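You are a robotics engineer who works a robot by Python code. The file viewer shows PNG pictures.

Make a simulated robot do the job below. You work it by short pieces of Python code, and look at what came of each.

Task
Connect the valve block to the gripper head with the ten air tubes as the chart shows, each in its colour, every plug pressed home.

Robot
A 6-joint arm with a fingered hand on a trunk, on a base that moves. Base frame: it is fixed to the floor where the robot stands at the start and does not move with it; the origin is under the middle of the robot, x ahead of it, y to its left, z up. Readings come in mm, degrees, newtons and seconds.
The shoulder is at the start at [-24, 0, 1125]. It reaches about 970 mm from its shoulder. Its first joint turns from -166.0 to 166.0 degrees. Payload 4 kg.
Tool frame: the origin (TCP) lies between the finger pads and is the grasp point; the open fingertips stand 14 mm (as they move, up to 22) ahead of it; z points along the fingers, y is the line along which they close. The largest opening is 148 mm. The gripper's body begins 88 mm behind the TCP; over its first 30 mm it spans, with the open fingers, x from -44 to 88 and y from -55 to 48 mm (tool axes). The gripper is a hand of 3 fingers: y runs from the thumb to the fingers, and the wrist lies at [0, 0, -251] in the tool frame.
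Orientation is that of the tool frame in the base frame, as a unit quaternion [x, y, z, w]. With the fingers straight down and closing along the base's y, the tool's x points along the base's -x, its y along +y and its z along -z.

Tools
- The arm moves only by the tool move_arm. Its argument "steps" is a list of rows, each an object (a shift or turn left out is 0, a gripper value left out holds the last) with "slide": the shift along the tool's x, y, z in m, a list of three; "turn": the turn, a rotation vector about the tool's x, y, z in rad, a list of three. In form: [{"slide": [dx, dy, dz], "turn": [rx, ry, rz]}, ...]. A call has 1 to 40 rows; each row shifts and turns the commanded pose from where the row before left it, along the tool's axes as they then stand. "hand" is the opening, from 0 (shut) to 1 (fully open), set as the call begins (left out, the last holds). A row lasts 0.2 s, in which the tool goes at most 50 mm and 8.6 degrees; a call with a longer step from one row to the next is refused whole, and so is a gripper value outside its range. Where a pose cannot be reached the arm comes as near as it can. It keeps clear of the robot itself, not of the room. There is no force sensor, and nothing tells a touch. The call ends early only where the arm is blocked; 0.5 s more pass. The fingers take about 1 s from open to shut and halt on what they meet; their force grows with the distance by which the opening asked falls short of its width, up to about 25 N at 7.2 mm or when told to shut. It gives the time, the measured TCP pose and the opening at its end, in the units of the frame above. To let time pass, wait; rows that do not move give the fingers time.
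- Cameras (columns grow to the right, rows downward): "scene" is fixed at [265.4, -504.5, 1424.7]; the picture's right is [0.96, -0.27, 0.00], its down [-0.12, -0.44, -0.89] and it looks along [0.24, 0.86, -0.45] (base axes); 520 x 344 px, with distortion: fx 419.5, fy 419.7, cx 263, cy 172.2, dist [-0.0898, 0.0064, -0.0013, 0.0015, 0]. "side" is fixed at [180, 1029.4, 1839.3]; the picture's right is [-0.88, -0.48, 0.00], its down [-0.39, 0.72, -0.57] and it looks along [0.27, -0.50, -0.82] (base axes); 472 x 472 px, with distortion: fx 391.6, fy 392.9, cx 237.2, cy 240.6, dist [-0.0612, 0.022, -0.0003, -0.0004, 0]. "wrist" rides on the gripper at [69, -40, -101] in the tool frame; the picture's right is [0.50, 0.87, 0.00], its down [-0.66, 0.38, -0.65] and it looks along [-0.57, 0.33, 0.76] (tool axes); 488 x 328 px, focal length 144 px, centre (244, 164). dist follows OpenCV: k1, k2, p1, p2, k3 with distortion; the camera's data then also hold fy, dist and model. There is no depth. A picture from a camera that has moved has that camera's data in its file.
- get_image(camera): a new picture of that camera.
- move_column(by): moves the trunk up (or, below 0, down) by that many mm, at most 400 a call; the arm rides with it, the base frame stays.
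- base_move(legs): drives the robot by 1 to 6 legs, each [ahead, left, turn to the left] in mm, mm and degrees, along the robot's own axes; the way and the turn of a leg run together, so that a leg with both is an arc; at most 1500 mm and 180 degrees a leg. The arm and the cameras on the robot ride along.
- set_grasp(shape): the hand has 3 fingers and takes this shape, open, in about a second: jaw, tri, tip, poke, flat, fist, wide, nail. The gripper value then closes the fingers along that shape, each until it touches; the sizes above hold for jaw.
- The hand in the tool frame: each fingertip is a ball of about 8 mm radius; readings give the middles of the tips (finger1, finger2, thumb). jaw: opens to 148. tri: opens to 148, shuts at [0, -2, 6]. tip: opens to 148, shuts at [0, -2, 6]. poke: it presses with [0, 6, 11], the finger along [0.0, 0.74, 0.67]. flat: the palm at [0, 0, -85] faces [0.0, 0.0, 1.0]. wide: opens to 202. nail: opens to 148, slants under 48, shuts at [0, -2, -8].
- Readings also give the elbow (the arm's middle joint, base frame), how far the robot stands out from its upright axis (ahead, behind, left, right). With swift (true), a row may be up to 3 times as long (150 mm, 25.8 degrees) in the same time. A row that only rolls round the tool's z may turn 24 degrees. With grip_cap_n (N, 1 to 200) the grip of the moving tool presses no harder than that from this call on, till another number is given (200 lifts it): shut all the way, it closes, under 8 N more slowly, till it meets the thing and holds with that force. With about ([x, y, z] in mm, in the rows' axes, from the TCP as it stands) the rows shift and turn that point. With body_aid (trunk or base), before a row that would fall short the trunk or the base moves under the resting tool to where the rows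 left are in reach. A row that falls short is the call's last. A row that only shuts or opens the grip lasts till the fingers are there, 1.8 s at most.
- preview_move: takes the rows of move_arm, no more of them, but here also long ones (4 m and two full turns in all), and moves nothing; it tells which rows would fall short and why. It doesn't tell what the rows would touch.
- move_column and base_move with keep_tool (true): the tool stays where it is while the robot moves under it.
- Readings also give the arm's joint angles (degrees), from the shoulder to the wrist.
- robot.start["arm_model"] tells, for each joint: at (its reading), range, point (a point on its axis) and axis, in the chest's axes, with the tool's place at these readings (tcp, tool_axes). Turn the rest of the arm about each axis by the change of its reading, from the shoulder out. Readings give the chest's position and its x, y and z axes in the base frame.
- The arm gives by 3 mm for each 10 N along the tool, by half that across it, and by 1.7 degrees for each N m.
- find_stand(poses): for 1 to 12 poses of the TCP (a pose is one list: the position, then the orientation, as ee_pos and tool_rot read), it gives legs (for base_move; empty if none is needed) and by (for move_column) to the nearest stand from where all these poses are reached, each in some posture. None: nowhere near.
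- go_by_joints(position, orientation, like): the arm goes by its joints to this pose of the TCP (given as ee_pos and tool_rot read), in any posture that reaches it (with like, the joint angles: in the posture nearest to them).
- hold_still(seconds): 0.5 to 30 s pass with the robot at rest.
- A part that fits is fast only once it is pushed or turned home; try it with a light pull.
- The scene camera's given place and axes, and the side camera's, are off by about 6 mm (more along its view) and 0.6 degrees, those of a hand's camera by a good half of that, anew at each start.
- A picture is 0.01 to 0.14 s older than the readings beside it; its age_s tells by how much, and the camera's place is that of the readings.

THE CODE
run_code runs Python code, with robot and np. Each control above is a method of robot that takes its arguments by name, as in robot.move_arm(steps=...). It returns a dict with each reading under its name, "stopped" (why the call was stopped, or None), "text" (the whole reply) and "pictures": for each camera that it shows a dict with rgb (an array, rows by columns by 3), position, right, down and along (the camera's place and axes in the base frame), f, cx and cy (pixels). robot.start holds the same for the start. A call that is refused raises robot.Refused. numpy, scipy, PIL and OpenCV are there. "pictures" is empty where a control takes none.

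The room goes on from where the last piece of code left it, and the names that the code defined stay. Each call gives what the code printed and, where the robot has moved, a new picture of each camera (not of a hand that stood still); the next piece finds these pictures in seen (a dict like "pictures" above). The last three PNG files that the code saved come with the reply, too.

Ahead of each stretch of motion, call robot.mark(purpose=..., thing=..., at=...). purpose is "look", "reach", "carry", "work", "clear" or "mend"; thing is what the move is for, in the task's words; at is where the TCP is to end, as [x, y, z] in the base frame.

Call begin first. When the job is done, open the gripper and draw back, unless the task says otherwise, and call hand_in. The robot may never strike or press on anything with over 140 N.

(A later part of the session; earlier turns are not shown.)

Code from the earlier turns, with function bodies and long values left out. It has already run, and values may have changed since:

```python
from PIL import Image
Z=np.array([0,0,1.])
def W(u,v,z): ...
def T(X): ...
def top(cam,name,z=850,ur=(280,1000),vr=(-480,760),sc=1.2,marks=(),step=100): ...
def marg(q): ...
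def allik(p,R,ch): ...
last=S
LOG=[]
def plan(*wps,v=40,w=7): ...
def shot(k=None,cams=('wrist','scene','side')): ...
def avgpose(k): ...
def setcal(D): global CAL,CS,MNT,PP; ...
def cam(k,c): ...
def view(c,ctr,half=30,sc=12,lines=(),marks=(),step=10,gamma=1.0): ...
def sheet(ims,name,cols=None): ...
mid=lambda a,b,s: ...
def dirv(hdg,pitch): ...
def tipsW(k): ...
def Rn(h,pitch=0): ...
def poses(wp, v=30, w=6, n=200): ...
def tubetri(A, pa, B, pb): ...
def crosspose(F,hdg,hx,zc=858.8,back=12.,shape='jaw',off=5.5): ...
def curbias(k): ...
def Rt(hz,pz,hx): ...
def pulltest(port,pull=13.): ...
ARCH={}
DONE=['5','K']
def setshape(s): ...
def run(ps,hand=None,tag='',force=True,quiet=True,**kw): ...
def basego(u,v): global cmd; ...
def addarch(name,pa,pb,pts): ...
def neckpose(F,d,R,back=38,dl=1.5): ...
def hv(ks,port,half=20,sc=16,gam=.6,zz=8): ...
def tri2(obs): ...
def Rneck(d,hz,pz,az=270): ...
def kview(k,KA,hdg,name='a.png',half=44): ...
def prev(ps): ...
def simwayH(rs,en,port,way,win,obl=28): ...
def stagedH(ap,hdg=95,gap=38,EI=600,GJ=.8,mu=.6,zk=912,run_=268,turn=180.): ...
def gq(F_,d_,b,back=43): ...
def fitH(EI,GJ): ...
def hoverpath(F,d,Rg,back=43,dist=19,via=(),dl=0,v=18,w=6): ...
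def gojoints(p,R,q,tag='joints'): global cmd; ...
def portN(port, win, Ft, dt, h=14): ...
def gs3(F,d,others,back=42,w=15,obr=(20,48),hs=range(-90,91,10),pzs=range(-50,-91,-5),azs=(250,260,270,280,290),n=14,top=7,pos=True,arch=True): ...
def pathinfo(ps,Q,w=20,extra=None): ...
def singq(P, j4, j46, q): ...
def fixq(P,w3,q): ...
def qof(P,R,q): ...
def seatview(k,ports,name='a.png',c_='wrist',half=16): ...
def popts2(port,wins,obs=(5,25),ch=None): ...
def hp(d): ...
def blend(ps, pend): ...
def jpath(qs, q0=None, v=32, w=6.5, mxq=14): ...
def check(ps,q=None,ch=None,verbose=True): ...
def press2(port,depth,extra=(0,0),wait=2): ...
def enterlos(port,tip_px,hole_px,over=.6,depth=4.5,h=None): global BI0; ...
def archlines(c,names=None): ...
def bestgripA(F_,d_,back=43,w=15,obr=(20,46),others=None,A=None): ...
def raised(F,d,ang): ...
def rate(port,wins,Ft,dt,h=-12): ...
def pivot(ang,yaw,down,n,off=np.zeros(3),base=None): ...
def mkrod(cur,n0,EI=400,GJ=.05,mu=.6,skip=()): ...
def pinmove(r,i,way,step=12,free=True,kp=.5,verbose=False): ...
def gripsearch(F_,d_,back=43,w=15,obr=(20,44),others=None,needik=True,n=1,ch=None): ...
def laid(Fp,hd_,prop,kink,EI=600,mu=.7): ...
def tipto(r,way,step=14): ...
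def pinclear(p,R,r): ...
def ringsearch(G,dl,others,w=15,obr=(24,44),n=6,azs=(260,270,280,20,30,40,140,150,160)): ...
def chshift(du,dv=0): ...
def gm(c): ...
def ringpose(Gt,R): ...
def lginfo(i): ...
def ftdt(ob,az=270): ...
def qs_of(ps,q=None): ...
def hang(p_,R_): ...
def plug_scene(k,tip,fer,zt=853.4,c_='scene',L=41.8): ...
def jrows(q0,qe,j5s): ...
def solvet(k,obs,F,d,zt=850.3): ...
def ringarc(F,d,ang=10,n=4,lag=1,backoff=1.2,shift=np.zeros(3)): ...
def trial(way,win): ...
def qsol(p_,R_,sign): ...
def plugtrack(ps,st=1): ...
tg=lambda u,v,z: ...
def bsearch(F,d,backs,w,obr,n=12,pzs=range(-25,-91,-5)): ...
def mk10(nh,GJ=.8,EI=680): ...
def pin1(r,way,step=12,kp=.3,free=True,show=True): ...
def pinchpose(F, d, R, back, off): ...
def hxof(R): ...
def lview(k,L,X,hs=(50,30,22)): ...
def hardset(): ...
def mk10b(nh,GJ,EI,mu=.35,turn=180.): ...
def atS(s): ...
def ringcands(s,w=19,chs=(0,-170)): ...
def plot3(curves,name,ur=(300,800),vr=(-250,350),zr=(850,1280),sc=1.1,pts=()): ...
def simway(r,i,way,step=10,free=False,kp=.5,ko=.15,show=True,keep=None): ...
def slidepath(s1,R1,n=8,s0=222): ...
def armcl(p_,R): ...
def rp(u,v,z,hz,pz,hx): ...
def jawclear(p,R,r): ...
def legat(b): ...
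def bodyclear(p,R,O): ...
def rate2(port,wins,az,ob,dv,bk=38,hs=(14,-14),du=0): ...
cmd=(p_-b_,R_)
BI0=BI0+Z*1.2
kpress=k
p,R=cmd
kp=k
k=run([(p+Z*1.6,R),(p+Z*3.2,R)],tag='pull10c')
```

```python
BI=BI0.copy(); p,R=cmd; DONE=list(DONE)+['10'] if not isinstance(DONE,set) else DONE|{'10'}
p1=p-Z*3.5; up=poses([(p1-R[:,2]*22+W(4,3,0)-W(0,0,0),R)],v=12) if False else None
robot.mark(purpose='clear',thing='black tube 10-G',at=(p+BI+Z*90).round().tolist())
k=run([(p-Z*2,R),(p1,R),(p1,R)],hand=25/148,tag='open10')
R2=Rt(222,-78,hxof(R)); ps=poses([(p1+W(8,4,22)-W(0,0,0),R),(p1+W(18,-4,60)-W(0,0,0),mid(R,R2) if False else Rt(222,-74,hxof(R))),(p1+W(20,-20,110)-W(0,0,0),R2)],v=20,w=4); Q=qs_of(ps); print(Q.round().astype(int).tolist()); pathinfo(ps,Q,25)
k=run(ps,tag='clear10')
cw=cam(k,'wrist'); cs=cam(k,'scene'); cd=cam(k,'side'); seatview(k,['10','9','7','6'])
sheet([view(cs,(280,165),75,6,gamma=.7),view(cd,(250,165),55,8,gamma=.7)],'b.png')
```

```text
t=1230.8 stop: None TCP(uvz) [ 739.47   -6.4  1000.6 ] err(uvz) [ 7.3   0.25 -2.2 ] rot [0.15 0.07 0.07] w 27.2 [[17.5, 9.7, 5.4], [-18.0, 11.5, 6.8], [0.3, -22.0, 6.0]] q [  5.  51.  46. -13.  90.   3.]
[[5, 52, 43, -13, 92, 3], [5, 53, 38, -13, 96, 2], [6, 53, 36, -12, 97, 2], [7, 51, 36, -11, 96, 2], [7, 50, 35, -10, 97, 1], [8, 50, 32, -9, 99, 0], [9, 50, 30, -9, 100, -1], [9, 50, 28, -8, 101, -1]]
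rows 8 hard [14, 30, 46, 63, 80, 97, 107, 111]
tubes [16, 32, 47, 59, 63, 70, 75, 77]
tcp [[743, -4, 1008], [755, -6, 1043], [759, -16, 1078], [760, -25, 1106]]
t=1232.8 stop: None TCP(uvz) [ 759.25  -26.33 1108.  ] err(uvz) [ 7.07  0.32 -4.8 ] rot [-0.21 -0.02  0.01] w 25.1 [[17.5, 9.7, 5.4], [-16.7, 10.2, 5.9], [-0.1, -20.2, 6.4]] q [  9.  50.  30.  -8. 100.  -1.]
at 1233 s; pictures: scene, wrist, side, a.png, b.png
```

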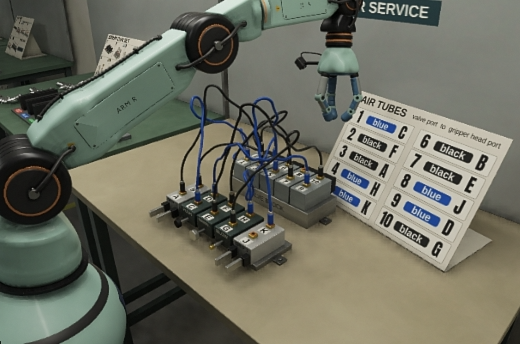

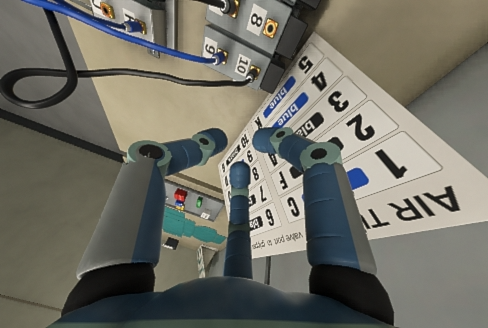

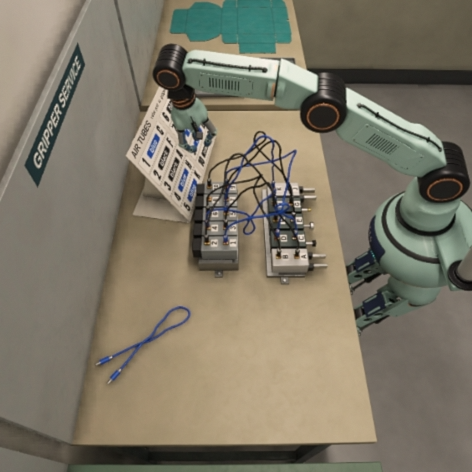

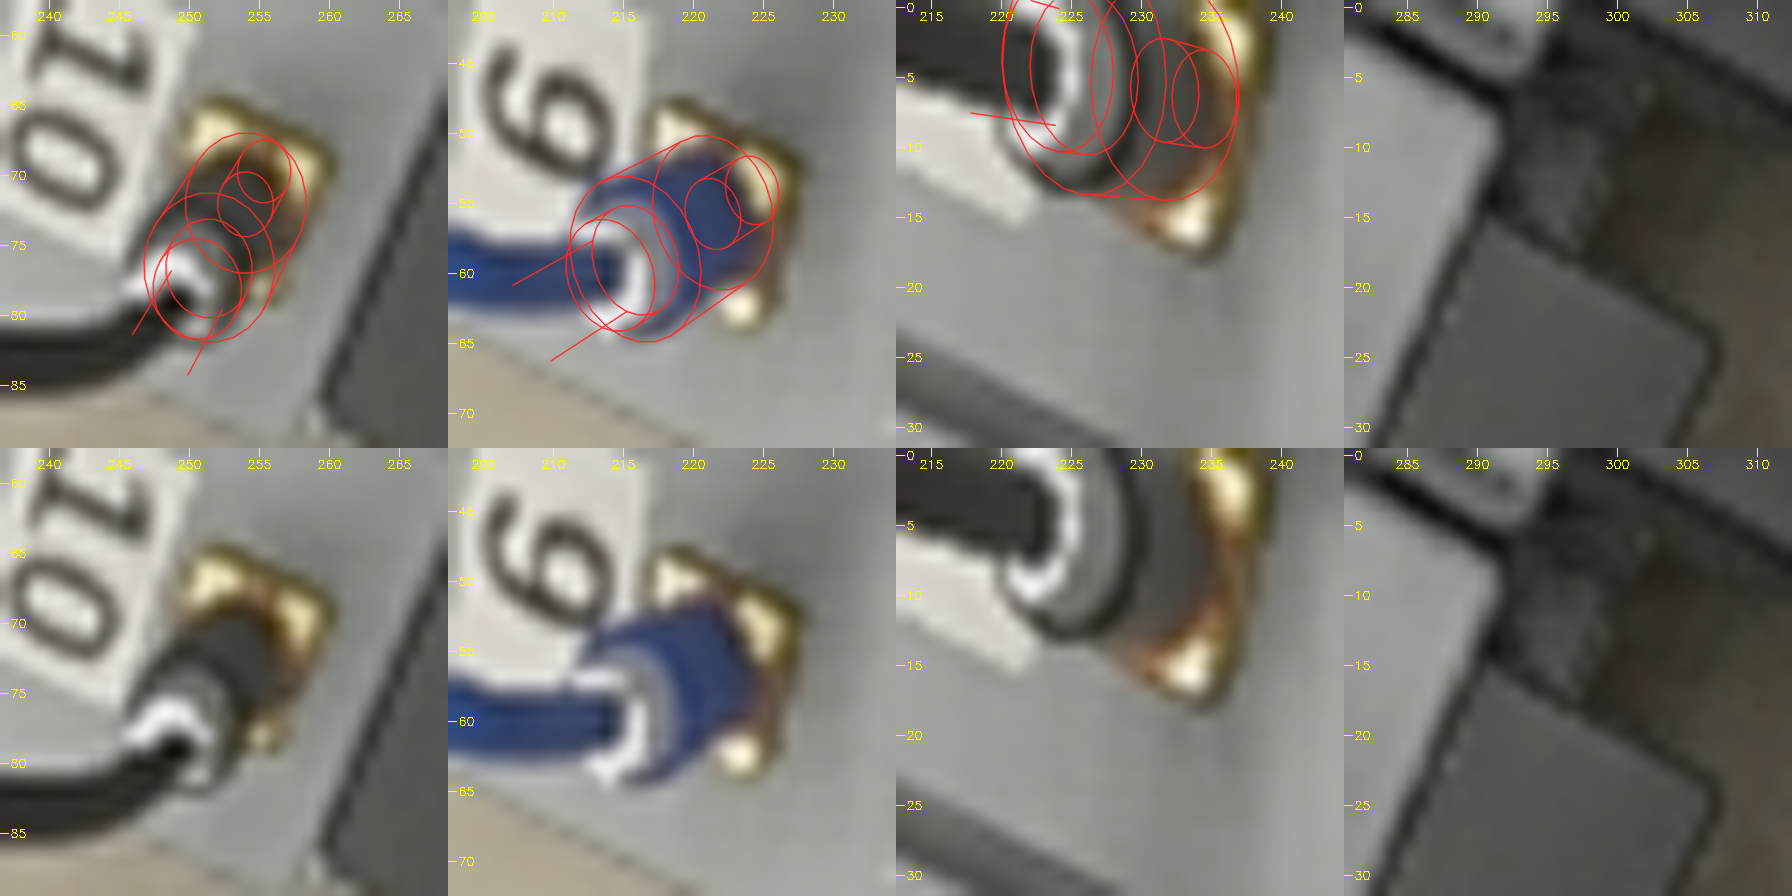

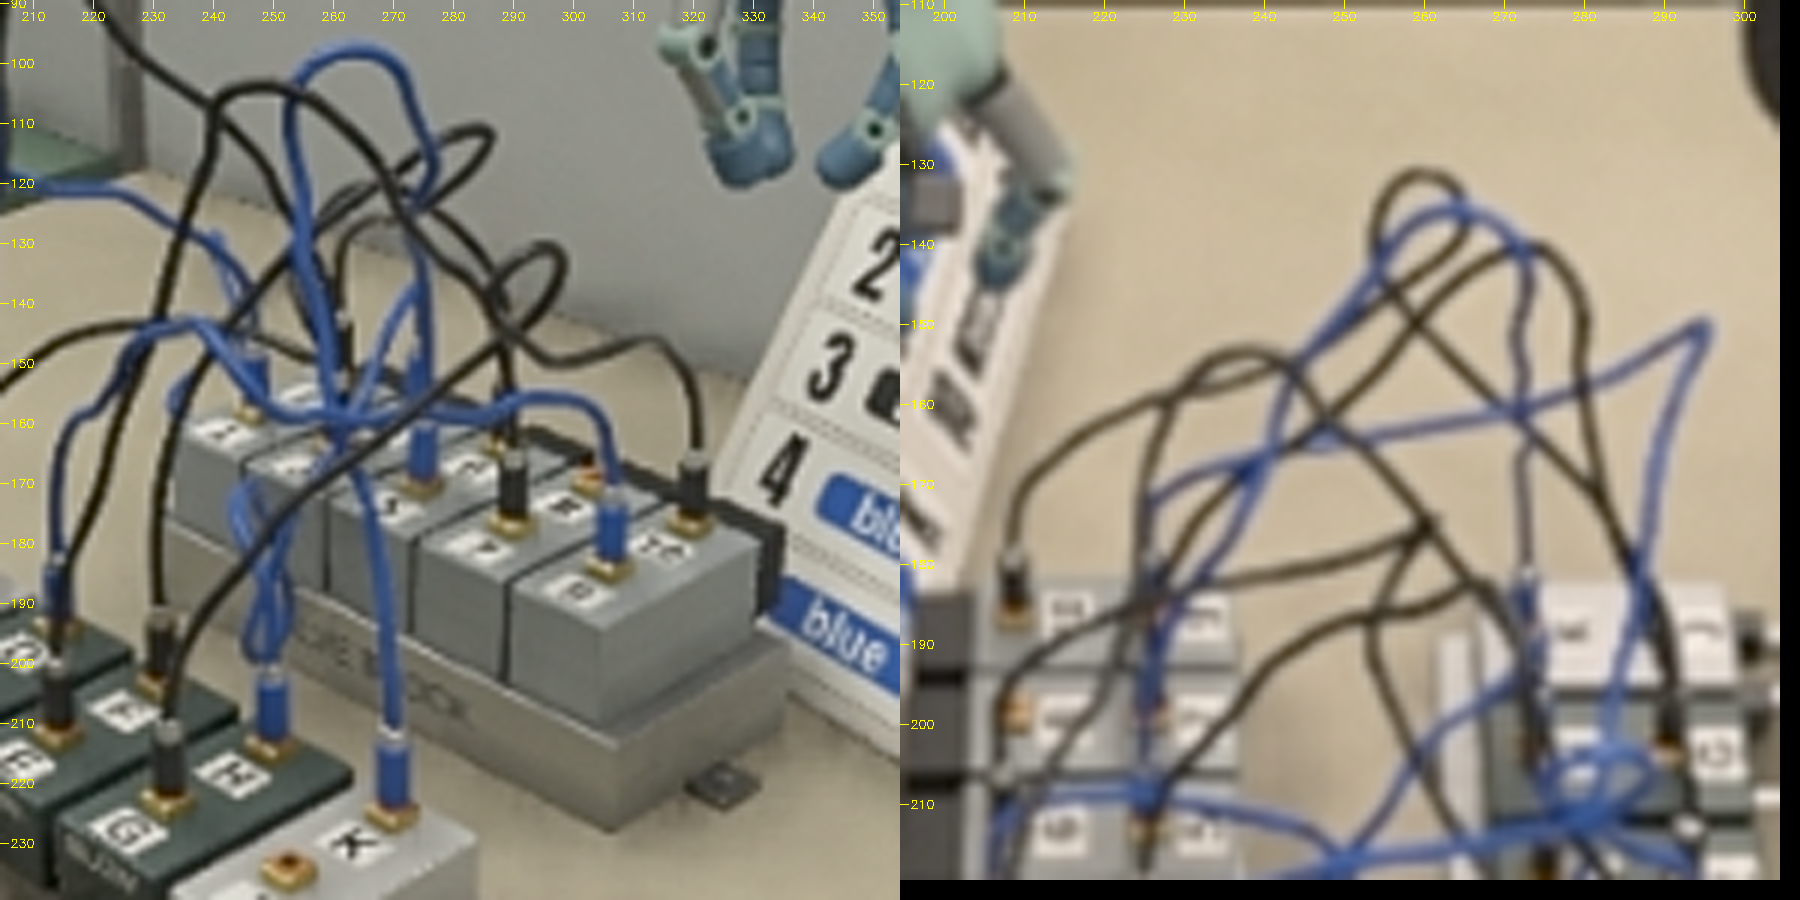

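```python
f1=tubetri(cs,[(235,200),(242,187),(254,174),(266,163),(279,152),(290,144)],cd,[(291,198),(289,187),(285,178),(281,171),(272,161),(262,152),(256,145),(254,140)])
f2=tubetri(cs,[(296,139),(299,133),(295,130.5),(289,135),(288,142)],cw,[(50,70),(30,71),(8,78),(1,90),(10,102),(35,106),(60,99),(72,85),(72,74)])
f3=tubetri(cs,[(293,148),(300,150),(308,147.5),(314,146.5),(319,152),(320.5,160)],cw,[(70,76),(110,70),(150,75),(185,81),(220,84),(240,84),(248,80)])
f9=tubetri(cs,[(222,150),(228,144.5),(236,143.5),(243,150),(250,157.5),(262,159),(278,159),(292,156),(302,157),(306,165)],cd,[(284,200),(287,180),(290,162),(294,153),(295.5,150),(291,153),(283,157),(272,161),(255,164),(240,167),(230,170),(226,173),(225.5,180)])
```

```text
(235, 200) [494.  31. 965.] 0.1
(242, 187) [506.  20. 996.] 0.1
(254, 174) [ 526.    4. 1026.] 0.1
(266, 163) [ 549.   -8. 1047.] 0.1
(279, 152) [ 576.  -21. 1068.] 0.1
(290, 144) [ 595.  -33. 1084.] 0.2
(296, 139) [ 605.  -41. 1094.] 0.2
(299, 133) [ 608.  -46. 1108.] 0.9
(295, 130.5) [ 623.  -22. 1103.] 0.3
(289, 135) [ 570.  -53. 1117.] 0.2
(288, 142) [ 584.  -38. 1093.] 0.2
(293, 148) [ 599.  -38. 1075.] 0.1
(300, 150) [ 636.  -27. 1056.] 0.0
(308, 147.5) [ 673.  -19. 1048.] 0.2
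(314, 146.5) [ 704.  -12. 1039.] 0.2
(319, 152) [ 728.   -9. 1016.] 0.2
(320.5, 160) [734. -11. 994.] 0.0
(222, 150) [ 521.  100. 1052.] 0.2
(228, 144.5) [ 515.   71. 1076.] 0.2
(236, 143.5) [ 506.   35. 1091.] 0.1
(243, 150) [ 491.   -4. 1094.] 0.0
(250, 157.5) [ 503.  -10. 1076.] 0.1
(262, 159) [ 541.   -5. 1058.] 0.1
(278, 159) [ 589.   -6. 1043.] 0.1
(292, 156) [ 637.   -3. 1033.] 0.1
(302, 157) [ 673.   -3. 1019.] 0.0
(306, 165) [684.  -6. 996.] 0.1
at 1233 s; pictures: none, as the robot has not moved
```

```python
addarch('10G','G','10',[tuple(T(x)) for x in f1]+[(605,-41,1096),(604,-50,1112),(588,-56,1122),(573,-52,1115),(575,-44,1096),(598,-38,1076)]+[tuple(T(x)) for x in f3[1:5]]+[(737,-9,995)])
old9=ARCH['9D'].copy(); addarch('9D','D','9',[(536,150,985),(528,125,1025),(520,98,1054),(513,70,1076),(503,35,1091),(489,0,1095),(490,-14,1087),(503,-12,1074),(541,-6,1057),(589,-7,1043),(637,-5,1033),(670,-5,1021),(684,-7,998)])
plot3({**ARCH,'_9':old9},'a.png',ur=(430,800),vr=(-150,280),zr=(880,1220),sc=1.5)
for port,wins in (('J',range(0,360,20)),('8',range(0,360,20))):
    for az in (270,30):
        print(port,'plug az',az); 
        rate2(port,wins,az,29,0,bk=42,hs=(12,-14))
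```

```text
10G length 507
9D length 501
J plug az 270
   0 ({}, (24.2, 'J'), 'chart', 99, [32, 5, 147, 101, 19, -128])
   20 ({}, (23.9, 'J'), 'chart', 99, [39, 8, 141, 77, 30, -129])
   40 ({}, (23.5, 'J'), 'chart', 99, [41, 13, 134, 61, 39, -133])
   60 ({}, (22.0, 'plugK'), 'chart', 99, [41, 17, 127, 47, 48, -139])
   80 ({}, (23.0, 'plugK'), 'chart', 99, [39, 21, 119, 37, 56, -146])
   100 ({'5K': 0}, (24.1, 'J'), 'chart', 99, [36, 24, 112, 27, 63, -154])
   120 ({'5K': 3, '9D': 7, '10G': 3}, (23.6, 'J'), 'chart', 99, [31, 27, 106, 18, 68, -163])
   140 no reach
   160 no reach
   180 ({'5K': -21, '9D': -22, '10G': -24}, (1.6, 'plugK'), 'chart', 99, [17, 28, 103, -7, 70, 166])
   200 ({'5K': -38, '7E': -18, '9D': -42, '10G': -33}, (7.6, 'plugK'), 'chart', 99, [12, 25, 107, -15, 66, 157])
   220 ({'5K': -36, '7E': -45, '9D': -37, '10G': -26}, (19.1, 'plugK'), 'chart', 99, [8, 22, 113, -24, 59, 148])
   240 ({'5K': -12, '7E': -41, '9D': -29, '10G': -13}, (18.4, 'plugH'), 'chart', 99, [5, 19, 120, -33, 52, 140])
   260 ({'5K': 3, '7E': -12, '9D': -39, '6B': -1, '10G': -13}, (9.4, 'plugG'), 'chart', 99, [3, 14, 128, -44, 43, 133])
   280 ({'5K': 0, '2F': -1, '7E': -1, '9D': -27, '10G': 0, '4H': 2}, (9.4, 'plugG'), 'chart', 99, [4, 10, 136, -58, 33, 128])
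   300 ({'5K': 7, '7E': -15, '9D': -13, '10G': 0}, (20.8, 'plugG'), 'chart', 99, [7, 6, 143, -77, 22, 126])
   320 no reach
   340 no reach
J plug az 30
   0 ({}, (24.2, 'J'), 'chart', 99, [32, 5, 147, 101, 19, 112])
   20 ({}, (23.9, 'J'), 'chart', 99, [39, 8, 141, 77, 30, 111])
   40 ({}, (23.5, 'J'), 'chart', 99, [41, 13, 134, 61, 39, 107])
   60 ({}, (22.0, 'plugK'), 'chart', 99, [41, 17, 127, 47, 48, 101])
   80 ({}, (23.0, 'plugK'), 'chart', 99, [39, 21, 119, 37, 56, 94])
   100 ({'5K': 0}, (24.1, 'J'), 'chart', 99, [36, 24, 112, 27, 63, 86])
   120 ({'5K': 3, '9D': 7, '10G': 3}, (23.6, 'J'), 'chart', 99, [31, 27, 106, 18, 68, 77])
   140 ({'9D': -3, '10G': -17, '5K': 4}, (19.2, 'plugK'), 'chart', 99, [27, 28, 103, 10, 71, 67])
   160 ({'5K': -3, '9D': -12, '10G': -29}, (7.7, 'plugK'), 'chart', 99, [22, 29, 102, 2, 71, 57])
   180 ({'5K': -21, '9D': -22, '6B': 0, '10G': -24}, (1.6, 'plugK'), 'chart', 99, [17, 28, 103, -7, 70, 46])
   200 ({'5K': -38, '2F': 0, '7E': -18, '9D': -42, '10G': -33, '4H': 1}, (7.6, 'plugK'), 'chart', 99, [12, 25, 107, -15, 66, 37])
   220 ({'5K': -36, '7E': -45, '9D': -37, '10G': -26}, (19.1, 'plugK'), 'chart', 99, [8, 22, 113, -24, 59, 28])
   240 ({'5K': -12, '7E': -41, '9D': -29, '10G': -13}, (18.4, 'plugH'), 'chart', 99, [5, 19, 120, -33, 52, 20])
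   260 ({'5K': 3, '7E': -12, '9D': -39, '10G': -13}, (9.4, 'plugG'), 'chart', 99, [3, 14, 128, -44, 43, 13])
   280 ({'5K': 0, '9D': -27, '10G': 0}, (9.4, 'plugG'), 'chart', 99, [4, 10, 136, -58, 33, 8])
   300 ({'5K': 7, '9D': -13, '10G': 0}, (20.8, 'plugG'), 'chart', 99, [7, 6, 143, -77, 22, 6])
   320 no reach
   340 no reach
8 plug az 270
   0 ({'5K': -25, '2F': -33, '7E': -17, '6B': 3, '3A': 2}, (1.6, 'plug7'), 'chart', 99, [8, 22, 105, 17, 17, -23])
   20 ({'5K': -9, '2F': -11, '7E': -6, '6B': -18}, (7.7, 'plug7'), 'chart', 97, [13, 24, 102, 40, 27, -65])
   40 ({'5K': 2, '2F': 0, '7E': -9, '10G': -1, '9D': 0, '6B': 5}, (12.7, 'plug9'), 'chart', 95, [16, 28, 95, 42, 41, -86])
   60 ({'10G': -11}, (13.4, 'plug10'), 'chart', 94, [18, 33, 85, 39, 55, -101])
   80 ({'10G': -8, '7E': 7}, (3.3, 'plug10'), 'chart', 94, [18, 40, 73, 34, 69, -113])
   100 ({'10G': -1}, (3.3, 'plug10'), 'chart', 95, [17, 47, 58, 28, 83, -125])
   120 ({}, (13.3, 'plug10'), 'chart', 78, [15, 56, 41, 22, 97, -137])
   140 no reach
   160 no reach
   180 no reach
   200 no reach
   220 ({}, (22.6, 'plug10'), 'chart', 33, [-1, 59, 34, -18, 102, 141])
   240 ({}, (13.4, 'plug6'), 'chart', 55, [-4, 50, 52, -24, 87, 128])
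   260 ({'6B': -7}, (3.3, 'plug6'), 'chart', 93, [-5, 42, 68, -30, 73, 117])
   280 ({'6B': -20, '2F': 0}, (3.3, 'plug6'), 'chart', 94, [-6, 35, 81, -35, 59, 105])
   300 ({'2F': -16, '6B': -26, '5K': 7}, (13.3, 'plug6'), 'chart', 95, [-4, 30, 92, -39, 45, 91])
   320 ({'5K': -10, '2F': -31, '6B': -21, '7E': 3}, (12.7, 'plug5'), 'chart', 97, [-1, 25, 100, -39, 31, 72])
   340 ({'5K': -15, '2F': -34, '7E': -11, '6B': -8, '3A': -3, '10G': 7}, (7.7, 'plug7'), 'chart', 99, [3, 23, 104, -24, 19, 38])
8 plug az 30
   0 ({'5K': -25, '2F': -33, '7E': -17, '6B': 7, '10G': -7}, (1.6, 'plug7'), 'chart', 99, [8, 22, 105, 17, 17, -143])
   20 no reach
   40 ({'10G': -1, '9D': 0}, (12.7, 'plug9'), 'chart', 95, [16, 28, 95, 42, 41, 154])
   60 ({'10G': -11}, (13.4, 'plug10'), 'chart', 94, [18, 33, 85, 39, 55, 139])
   80 ({'10G': -8, '7E': 7}, (3.3, 'plug10'), 'chart', 69, [18, 40, 73, 34, 69, 127])
   100 ({'10G': -1}, (3.3, 'plug10'), 'chart', 45, [17, 47, 58, 28, 83, 115])
   120 ({}, (13.3, 'plug10'), 'chart', 33, [15, 56, 41, 22, 97, 103])
   140 no reach
   160 no reach
   180 no reach
   200 no reach
   220 ({}, (22.6, 'plug10'), 'chart', 82, [-1, 59, 34, -18, 102, 21])
   240 ({'2F': -7}, (13.4, 'plug6'), 'chart', 97, [-4, 50, 52, -24, 87, 8])
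   260 ({'6B': -7, '2F': -8, '3A': 0}, (3.3, 'plug6'), 'chart', 94, [-5, 42, 68, -30, 73, -4])
   280 ({'6B': -20, '3A': 0, '2F': 0}, (3.3, 'plug6'), 'chart', 94, [-6, 35, 81, -35, 59, -16])
   300 ({'2F': -16, '6B': -26, '5K': 7}, (13.3, 'plug6'), 'chart', 95, [-4, 30, 91, -39, 45, -29])
   320 ({'5K': -10, '2F': -31, '7E': -9, '6B': -21}, (12.7, 'plug5'), 'chart', 97, [-1, 25, 100, -39, 31, -48])
   340 ({'5K': -15, '2F': -34, '7E': -11, '6B': -8, '10G': 7}, (7.7, 'plug7'), 'chart', 99, [3, 23, 104, -24, 19, -82])
at 1233 s; pictures: a.png
```

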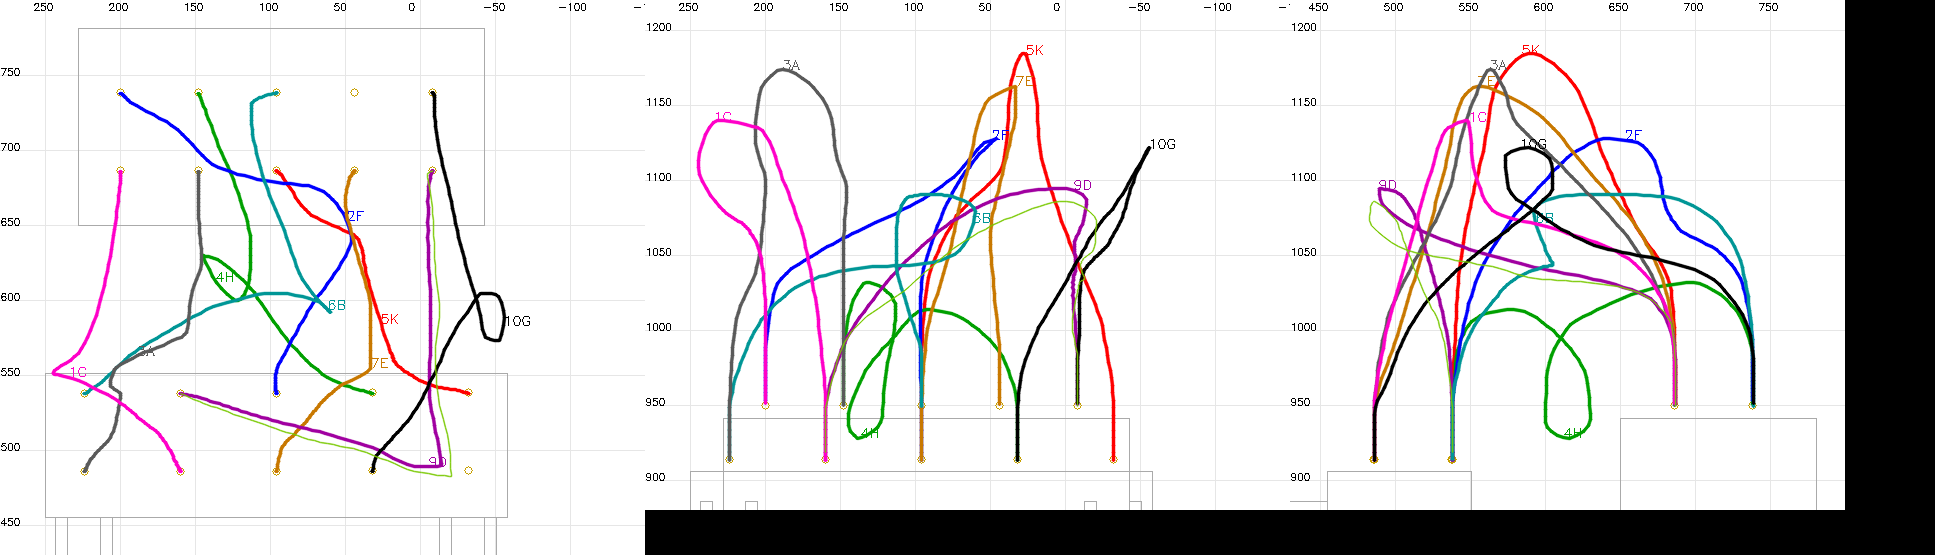

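```python
im=top(cd,None,z=853.3,ur=(720,1060),vr=(300,620),sc=3,step=50); Image.fromarray(im).save('a.png')
print([(j,L['tag']) for j,L in enumerate(LOG) if j>=512 and j<=527])
```

```text
[(512, 'off1'), (513, 'base'), (514, 'nail'), (515, 'hoverK10'), (516, 'downN'), (517, 'shutN'), (518, 'liftK10'), (519, 'carryK10'), (520, 'layK10'), (521, 'layK10b'), (522, 'relK10'), (523, 'jaw'), (524, 'hoverNeckG'), (525, 'ontoNeckG'), (526, 'easeG'), (527, 'ontoNeckG2')]
at 1233 s; pictures: a.png
```

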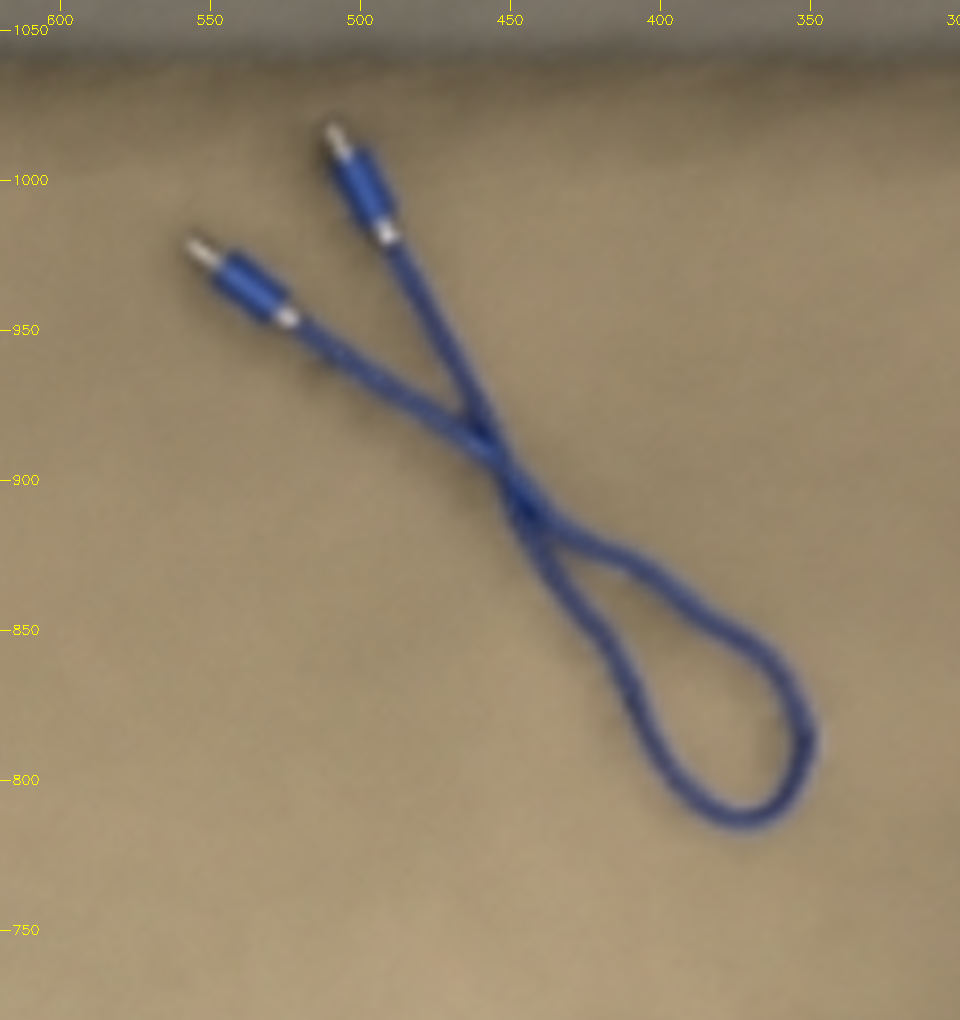

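```python
KA=W(790,362,853.3); ch=chshift(4,103)
def qq(p,R,ch): return [q.round().astype(int).tolist() for q in allik(p,R,ch) if marg(q).min()>0]
print('pick',qq(W(790,362,862),Rn(-53),ch)); print('lay',qq(W(395,90,942),Rn(198),ch),qq(W(395,90,942),Rt(150,-82,198),ch)); print('land',qq(W(463,-119,1128),Rn(198),ch))
for hz,pz in [(290,-60),(310,-60),(270,-62),(330,-58)]:
    d_=dirv(288,-20); R=Rneck(d_,hz,pz,30); p,_=neckpose(W(462,-140,857),d_,R,back=42.5); print('neck',hz,pz,jawclear(p,R,15.7),qq(p,R,ch))
rate2('8',[215,225,235,245],35,29,103,bk=42,du=4); rate2('J',[340,0,20,40],270,29,103,bk=42,du=4)
```

```text
pick [[-13, 58, 55, -2, 60, 156]]
lay [[26, 4, 143, 8, 26, -141]] [[27, 8, 138, 7, 36, -140]]
land [[48, 10, 97, 6, 68, -159]]
neck 290 -60 (-11.5, 4) [[35, 26, 136, -135, 18, -128], [35, 26, 136, 45, -18, 52]]
neck 310 -60 (-8.5, 4) [[43, 25, 139, -2, -20, 102]]
neck 270 -62 (-11.5, 4) [[32, 27, 130, 95, -20, -4]]
neck 330 -58 (2.5, 4) [[51, 27, 139, 143, 27, -44], [51, 27, 139, -37, -27, 136]]
   215 no reach
   225 ({}, (19.5, 'plug6'), 'chart', 90, [7, 57, 38, -22, 96, 4])
   235 ({'2F': -2}, (13.7, 'plug6'), 'chart', 95, [6, 52, 49, -24, 87, -2])
   245 ({'2F': -9, '6B': 4}, (8.1, 'plug6'), 'chart', 93, [5, 47, 58, -27, 79, -7])
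   340 ({'9D': 7, '10G': 2}, (23.9, 'J'), 'chart', 99, [42, 10, 140, 101, 15, -119])
   0 ({}, (24.2, 'J'), 'chart', 99, [48, 13, 136, 79, 27, -120])
   20 ({}, (23.9, 'J'), 'chart', 99, [52, 17, 129, 64, 38, -126])
   40 ({}, (23.5, 'J'), 'chart', 99, [52, 21, 121, 51, 48, -132])
at 1233 s; pictures: none, as the robot has not moved
```

```python
def bestneck(F_,d_,azs=(20,30,40),obm=43):
    h_,p_=hp(d_); res=[]
    for dh in range(-40,51,10):
        for pz in range(-45,-76,-5):
            ob=np.degrees(np.arccos(d_@dirv(h_+dh,pz)))
            if not 24<=ob<=obm: continue
            for az in azs:
                R=Rneck(d_,h_+dh,pz,az); p,_=neckpose(F_,d_,R,back=42.5,dl=.8); c=jawclear(p,R,15.7); res.append((round(min(c[0],7)-max(0,ob-35)*.15,1),c,(h_+dh)%360,pz,az,round(ob)))
    return max(res)
for u0,v0,z0_,Ls in [(410,-49,890,(95,115,135)),(430,-49,890,(95,115,135)),(445,-54,895,(105,125,145)),(470,-58,909,(115,135,155))]:
    for h_ in (275,295):
        o=[]
        for L_ in Ls:
            sl=np.degrees(np.arcsin((z0_-853)/L_)); d_=dirv(h_,-sl); F_=W(u0,v0,z0_)+d_*(L_-14); b=bestneck(F_,d_); o.append((L_,round(sl),b[1][0],b[2],b[3]))
        print(u0,h_,o)
```

```text
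410 275 [(95, 23, 3.6, 315, -45), (115, 19, 4.3, 305, -55), (135, 16, 4.4, 275, -55)]
410 295 [(95, 23, 0.7, 335, -45), (115, 19, 1.6, 325, -45), (135, 16, 1.7, 315, -55)]
430 275 [(95, 23, -6.5, 315, -50), (115, 19, -0.3, 305, -50), (135, 16, 4.4, 275, -55)]
430 295 [(95, 23, -8.5, 335, -45), (115, 19, -0.2, 335, -45), (135, 16, 1.7, 315, -55)]
445 275 [(105, 24, -1.3, 285, -65), (125, 20, 7.2, 285, -60), (145, 17, 6.5, 275, -55)]
445 295 [(105, 24, -0.2, 335, -50), (125, 20, 4.5, 325, -55), (145, 17, 3.6, 305, -55)]
470 275 [(115, 29, 7.2, 305, -60), (135, 25, 12.3, 275, -55), (155, 21, 10.6, 275, -55)]
470 295 [(115, 29, 7.9, 335, -50), (135, 25, 9.4, 315, -55), (155, 21, 9.7, 305, -55)]
at 1233 s; pictures: none, as the robot has not moved
```

```python
robot.mark(purpose='reach',thing='blue tube 8-J (by its bend)',at=W(790,362,862).round().tolist())
k=basego(155,215); x_,y_,h_=last['robot x, y, heading']; bt=T(np.array([x_,y_,0])); SH=np.array([bt[0]-30,bt[1],1130]); print(SH)
k=setshape('nail'); shot(k); BI=curbias(k); print(T(BI)-T(np.zeros(3)))
g=crosspose(KA,127,-53,854.5,back=0,shape='nail',off=3); print(T(g[0]+BI).round(1),hxof(g[1]))
ps=poses([(W(775,190,1112)-BI,Rt(222,-86,40)),(W(785,310,1040)-BI,Rn(-15)),(g[0]+Z*26,g[1])],v=36,w=7.5); Q=qs_of(ps); print(Q[::3].round().astype(int).tolist()); pathinfo(ps,Q,40); prev(ps)
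```

```text
t=1234.5 stop: None TCP(uvz) [ 763.41   79.58 1108.1 ] err(uvz) [ 11.24 106.23  -4.7 ] rot [-0.09  0.05  0.25] w 25.1 [[17.5, 9.7, 5.4], [-16.7, 10.2, 5.9], [-0.1, -20.2, 6.4]] q [  9.  50.  30.  -8. 101.  -1.]
base [158.89 215.51] 29.6 [697.0, 278.0, 363.0, 260.0] [-16.0, 237.2, 1129.7]
[ 128.89  215.51 1130.  ]
[ 7.77  1.29 -3.85]
[787.6 360.2 846.5] 307.0
[[8, 49, 31, -8, 100, 3], [5, 44, 40, -4, 94, 29], [0, 42, 44, -2, 90, 54], [-4, 41, 47, -1, 85, 80], [-7, 42, 51, -1, 79, 105], [-10, 46, 54, -1, 72, 130], [-12, 53, 56, -2, 63, 152]]
rows 21 hard [114, 116, 114, 115, 115, 114, 116, 112, 106, 101, 98, 97, 99, 103, 97, 88, 79, 70, 36, 16, 7]
tubes [33, 32, 41, 51, 55, 62, 61, 60, 60, 62, 67, 74, 84, 95, 107, 100, 92, 83, 70, 61, 57]
tcp [[765, 90, 1109], [769, 127, 1111], [773, 165, 1112], [776, 202, 1111], [779, 236, 1100], [782, 267, 1082], [784, 296, 1057], [786, 321, 1022], [787, 343, 968], [788, 357, 901], [788, 360, 872]]
preview: every row is in reach | fingertips at the last pose, as now bent (base frame): [[558.0, 634.0, 867.0], [431.0, 690.0, 866.0], [543.0, 774.0, 867.0]]
at 1235 s; pictures: scene, wrist, side
```

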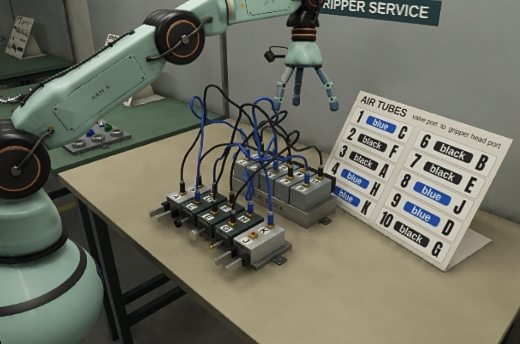

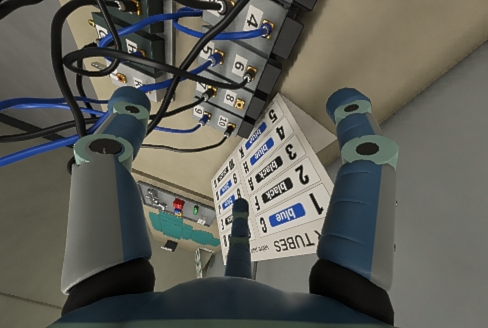

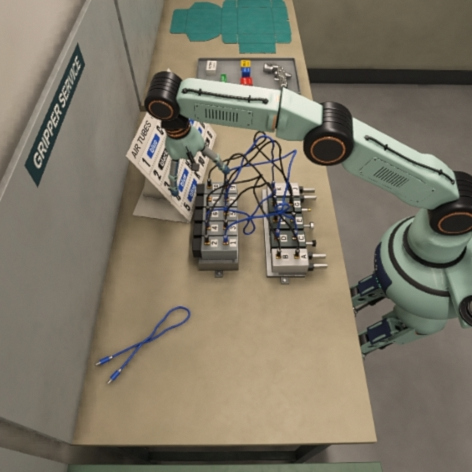

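```python
robot.mark(purpose='reach',thing='blue tube 8-J (by its bend)',at=(g[0]+BI).round().tolist())
k=run(ps,hand=22/148,tag='hoverK8'); kview(k,KA,127); print(T(tipsW(k)).round(1))
```

```text
t=1240.0 stop: None TCP(uvz) [785.73 360.27 873.6 ] err(uvz) [ 5.89  1.36 -2.75] rot [-0.17  0.15 -0.2 ] w 21.8 [[16.3, 8.6, -8.4], [-16.0, 10.1, -8.1], [0.4, -19.3, -7.4]] q [-12.  56.  56.  -2.  61. 156.]
[[789.1 341.6 880.8]
 [768.5 366.5 880.4]
 [801.9 371.  879.7]]
at 1240 s; pictures: scene, wrist, side, a.png
```

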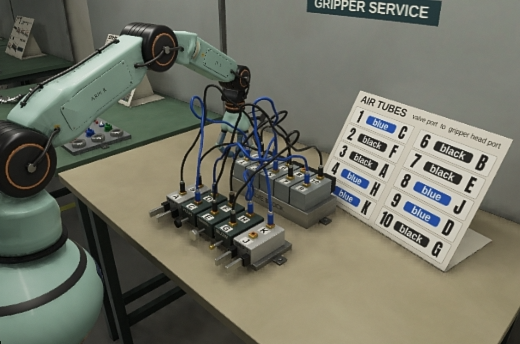

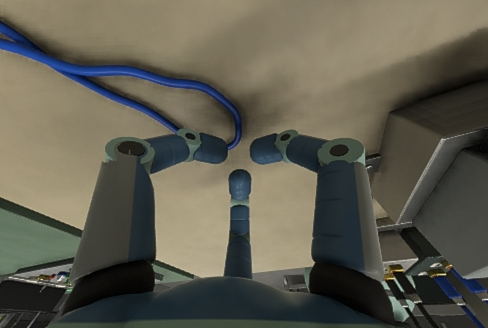

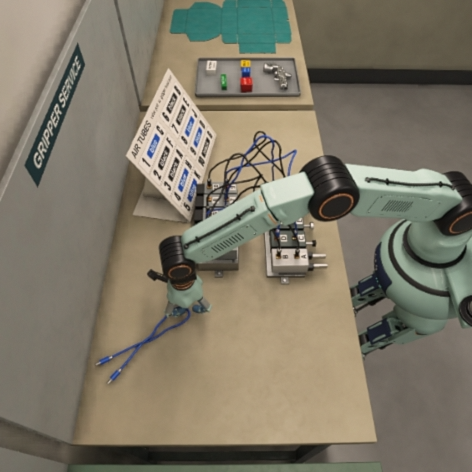

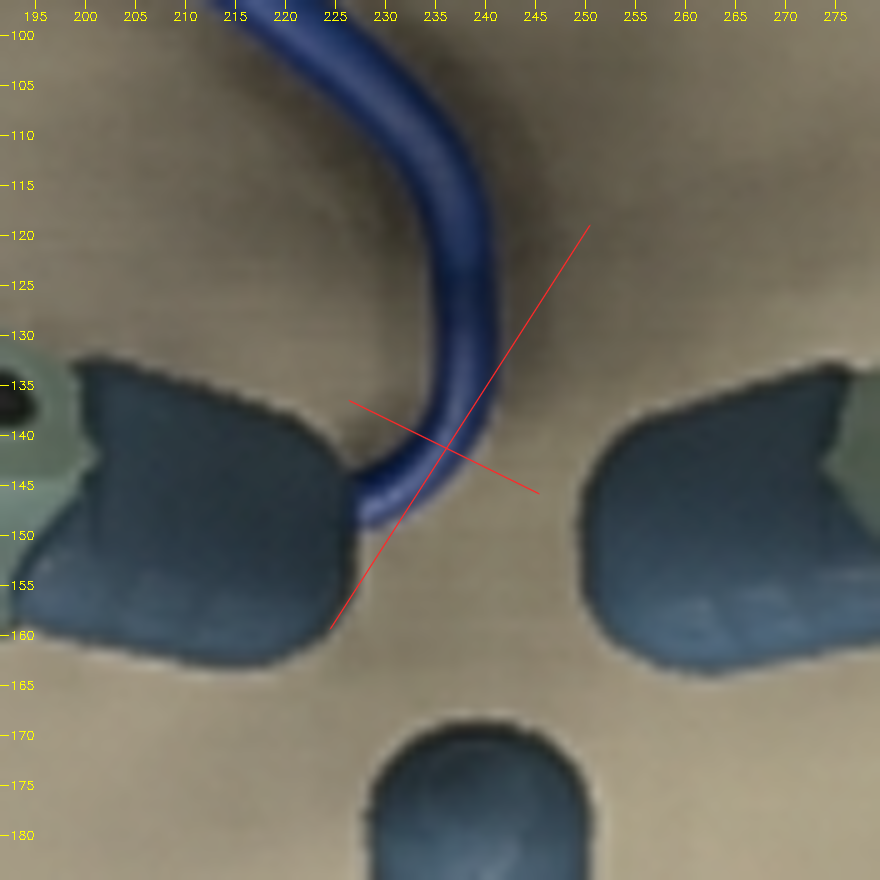

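```python
BI=curbias(k); g=crosspose(KA,127,-53,854.5,back=0,shape='nail',off=3)
k=run(plan(g,v=8),tag='downN8'); print(T(tipsW(k)).round(1),curbias(k)-BI)
k=run([cmd]*4,hand=0,tag='shutN8',grip_cap_n=5); print(T(tipsW(k)).round(1)); kview(k,KA,127)
for j in (516,517,518): print(LOG[j]['tag'],LOG[j]['r']['grip_width'],LOG[j]['r']['fingertips'],LOG[j]['r']['ee_pos'][2])
```

```text
t=1241.1 stop: None TCP(uvz) [789.09 360.33 849.3 ] err(uvz) [ 7.85  0.95 -1.23] rot [-0.24 -0.1  -0.07] w 22.3 [[16.3, 8.6, -8.4], [-15.9, 10.4, -8.1], [1.1, -20.0, -9.4]] q [-12.  58.  55.  -2.  59. 156.]
[[791.6 342.1 857.3]
 [770.8 366.7 856.9]
 [805.3 371.5 858.2]] [0.91 0.59 2.37]
t=1242.4 stop: None TCP(uvz) [789.63 360.48 850.7 ] err(uvz) [8.4  1.1  0.17] rot [-0.16 -0.01  0.16] w 1.0 [[9.1, 4.6, -6.8], [-8.8, 4.9, -7.8], [-0.2, -9.7, -6.6]] q [-12.  58.  55.  -2.  59. 156.]
[[790.  350.5 857.7]
 [778.9 364.6 858.7]
 [795.8 366.6 857.5]]
downN 23.3 [[17.0, 10.4, -9.5], [-16.5, 9.2, -9.3], [0.1, -19.8, -8.4]] 849.8
shutN 3.6 [[8.7, 4.8, -7.8], [-8.3, 4.6, -7.2], [-0.2, -11.0, -7.3]] 850.4
liftK10 1.5 [[9.5, 5.6, -6.6], [-8.7, 5.8, -6.6], [-0.1, -9.9, -5.9]] 1185.0
at 1242 s; pictures: scene, wrist, side, a.png
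```

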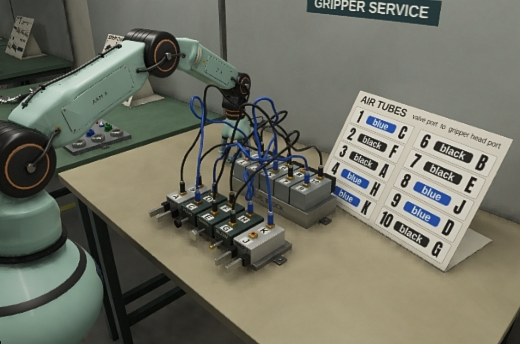

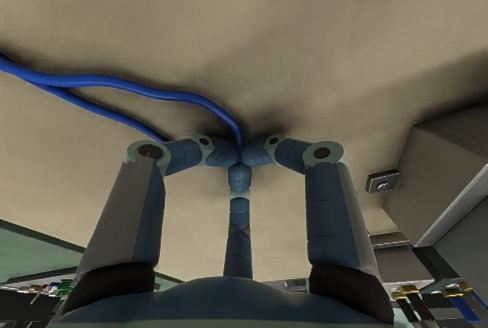

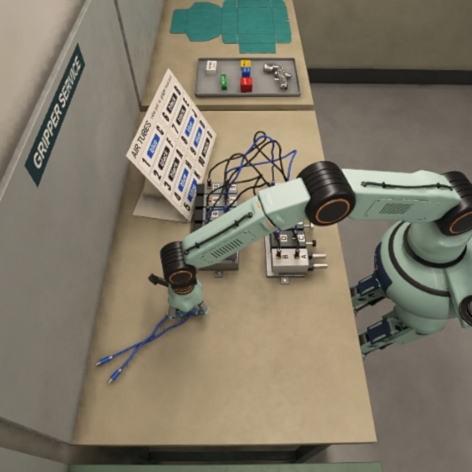

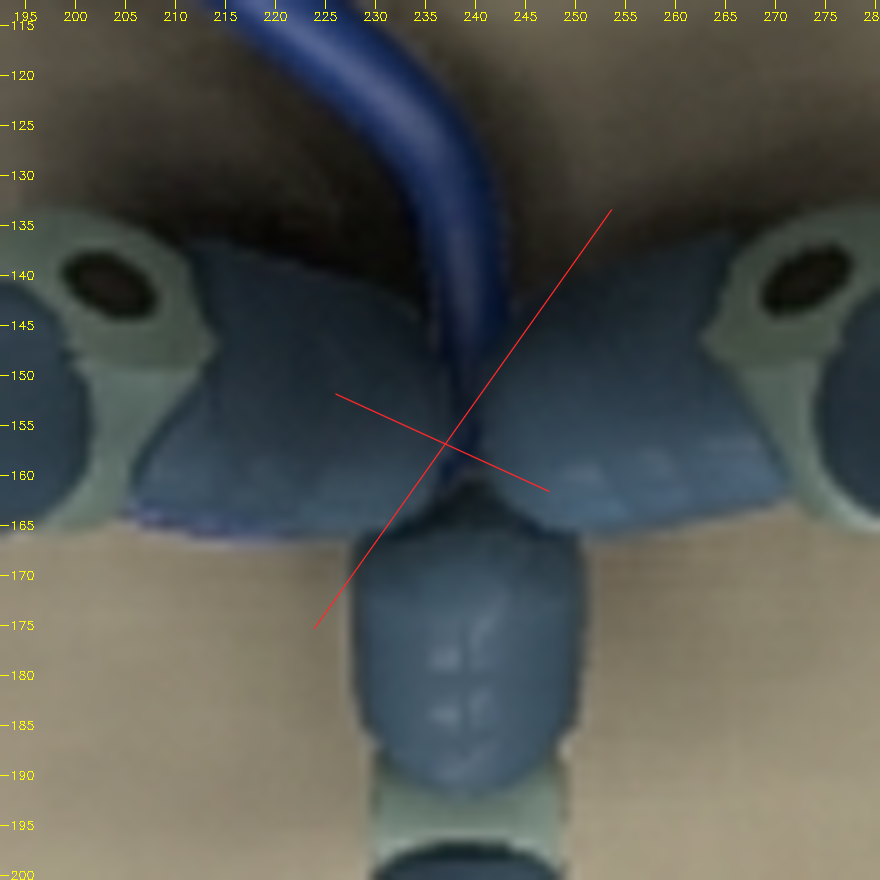

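```python
p,R=cmd; ps0=[(p+Z*t,R) for t in (7,15,23)]; c_=cmd; cmd=ps0[-1]
ps=ps0+poses([(W(782,370,960)-BI,R),(W(745,392,1075)-BI,R),(W(690,408,1160)-BI,Rn(-45)),(W(610,415,1192)-BI,Rn(-10))],v=30,w=7); cmd=c_; Q=qs_of(ps); print(Q[::3].round().astype(int).tolist()); pathinfo(ps,Q,6)
robot.mark(purpose='carry',thing='blue tube 8-J',at=W(463,-119,1128).round().tolist())
k=run(ps,tag='liftK8')
```

```text
[[-12, 58, 55, -2, 59, 156], [-13, 55, 56, -2, 62, 156], [-14, 49, 55, -2, 70, 157], [-16, 41, 56, -2, 76, 159], [-19, 33, 59, -2, 82, 159], [-22, 22, 68, -3, 83, 148], [-24, 16, 76, -3, 81, 130]]
rows 21 hard [-8, -3, 4, 19, 47, 75, 104, 128, 146, 163, 183, 202, 223, 241, 255, 266, 273, 279, 284, 286, 287]
tubes [48, 51, 55, 62, 77, 91, 106, 120, 135, 148, 162, 178, 190, 195, 190, 187, 185, 180, 176, 173, 172]
tcp [[788, 360, 854], [788, 360, 870], [786, 364, 912], [781, 371, 969], [766, 381, 1024], [745, 392, 1076], [718, 402, 1126], [680, 409, 1167], [646, 413, 1185], [620, 415, 1191], [610, 415, 1192]]
t=1246.9 stop: None TCP(uvz) [ 611.07  415.62 1193.  ] err(uvz) [ 7.44  1.44 -3.03] rot [-0.22  0.08 -0.07] w 0.1 [[9.6, 6.2, -5.6], [-8.7, 5.7, -6.0], [-0.3, -9.1, -7.1]] q [-25.  14.  78.  -3.  81. 125.]
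at 1247 s; pictures: scene, wrist, side
```

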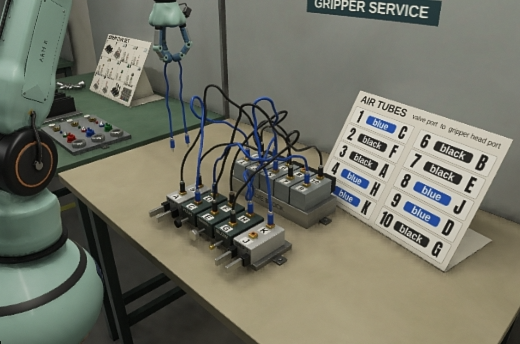

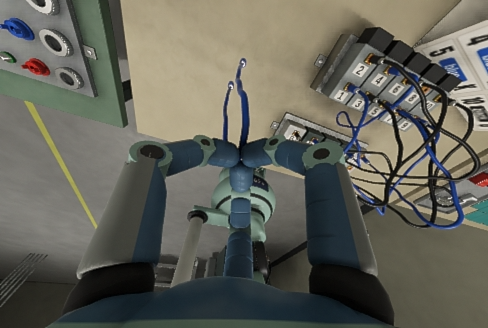

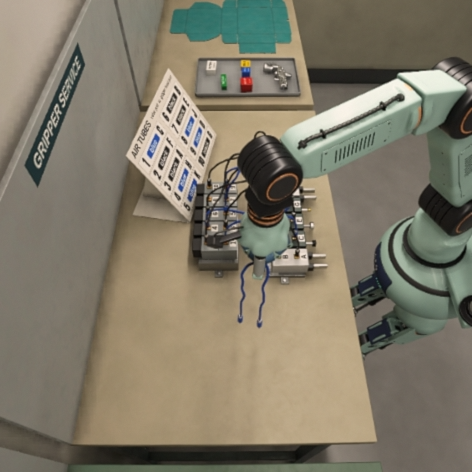

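```python
cw=cam(k,'wrist'); cs=cam(k,'scene'); cd=cam(k,'side'); P,R_=avgpose(k)
sheet([view(cs,(180,135),20,15,gamma=.8,step=5),view(cd,(250,315),20,15,gamma=.8,step=5),view(cw,(237,75),20,15,gamma=.8,step=5)],'a.png')
e1=tri2([(cs,(187,134.5)),(cd,(241,315.5)),(cw,(242.5,63.5))]); e2=tri2([(cs,(172,139)),(cd,(260.3,319.5)),(cw,(230.3,85.5))])
print((R_.T@(e1-P)).round(),(R_.T@(e2-P)).round())
```

```text
[648.  427.  962.2] [[-0.6, 0.0], [-0.8, 0.2], [0.6, 0.5]]
[602.  437.3 958.4] [[-0.3, -0.1], [-1.0, 0.6], [0.5, 1.3]]
[ 34. -18. 231.] [-13. -20. 235.]
at 1247 s; pictures: a.png
```

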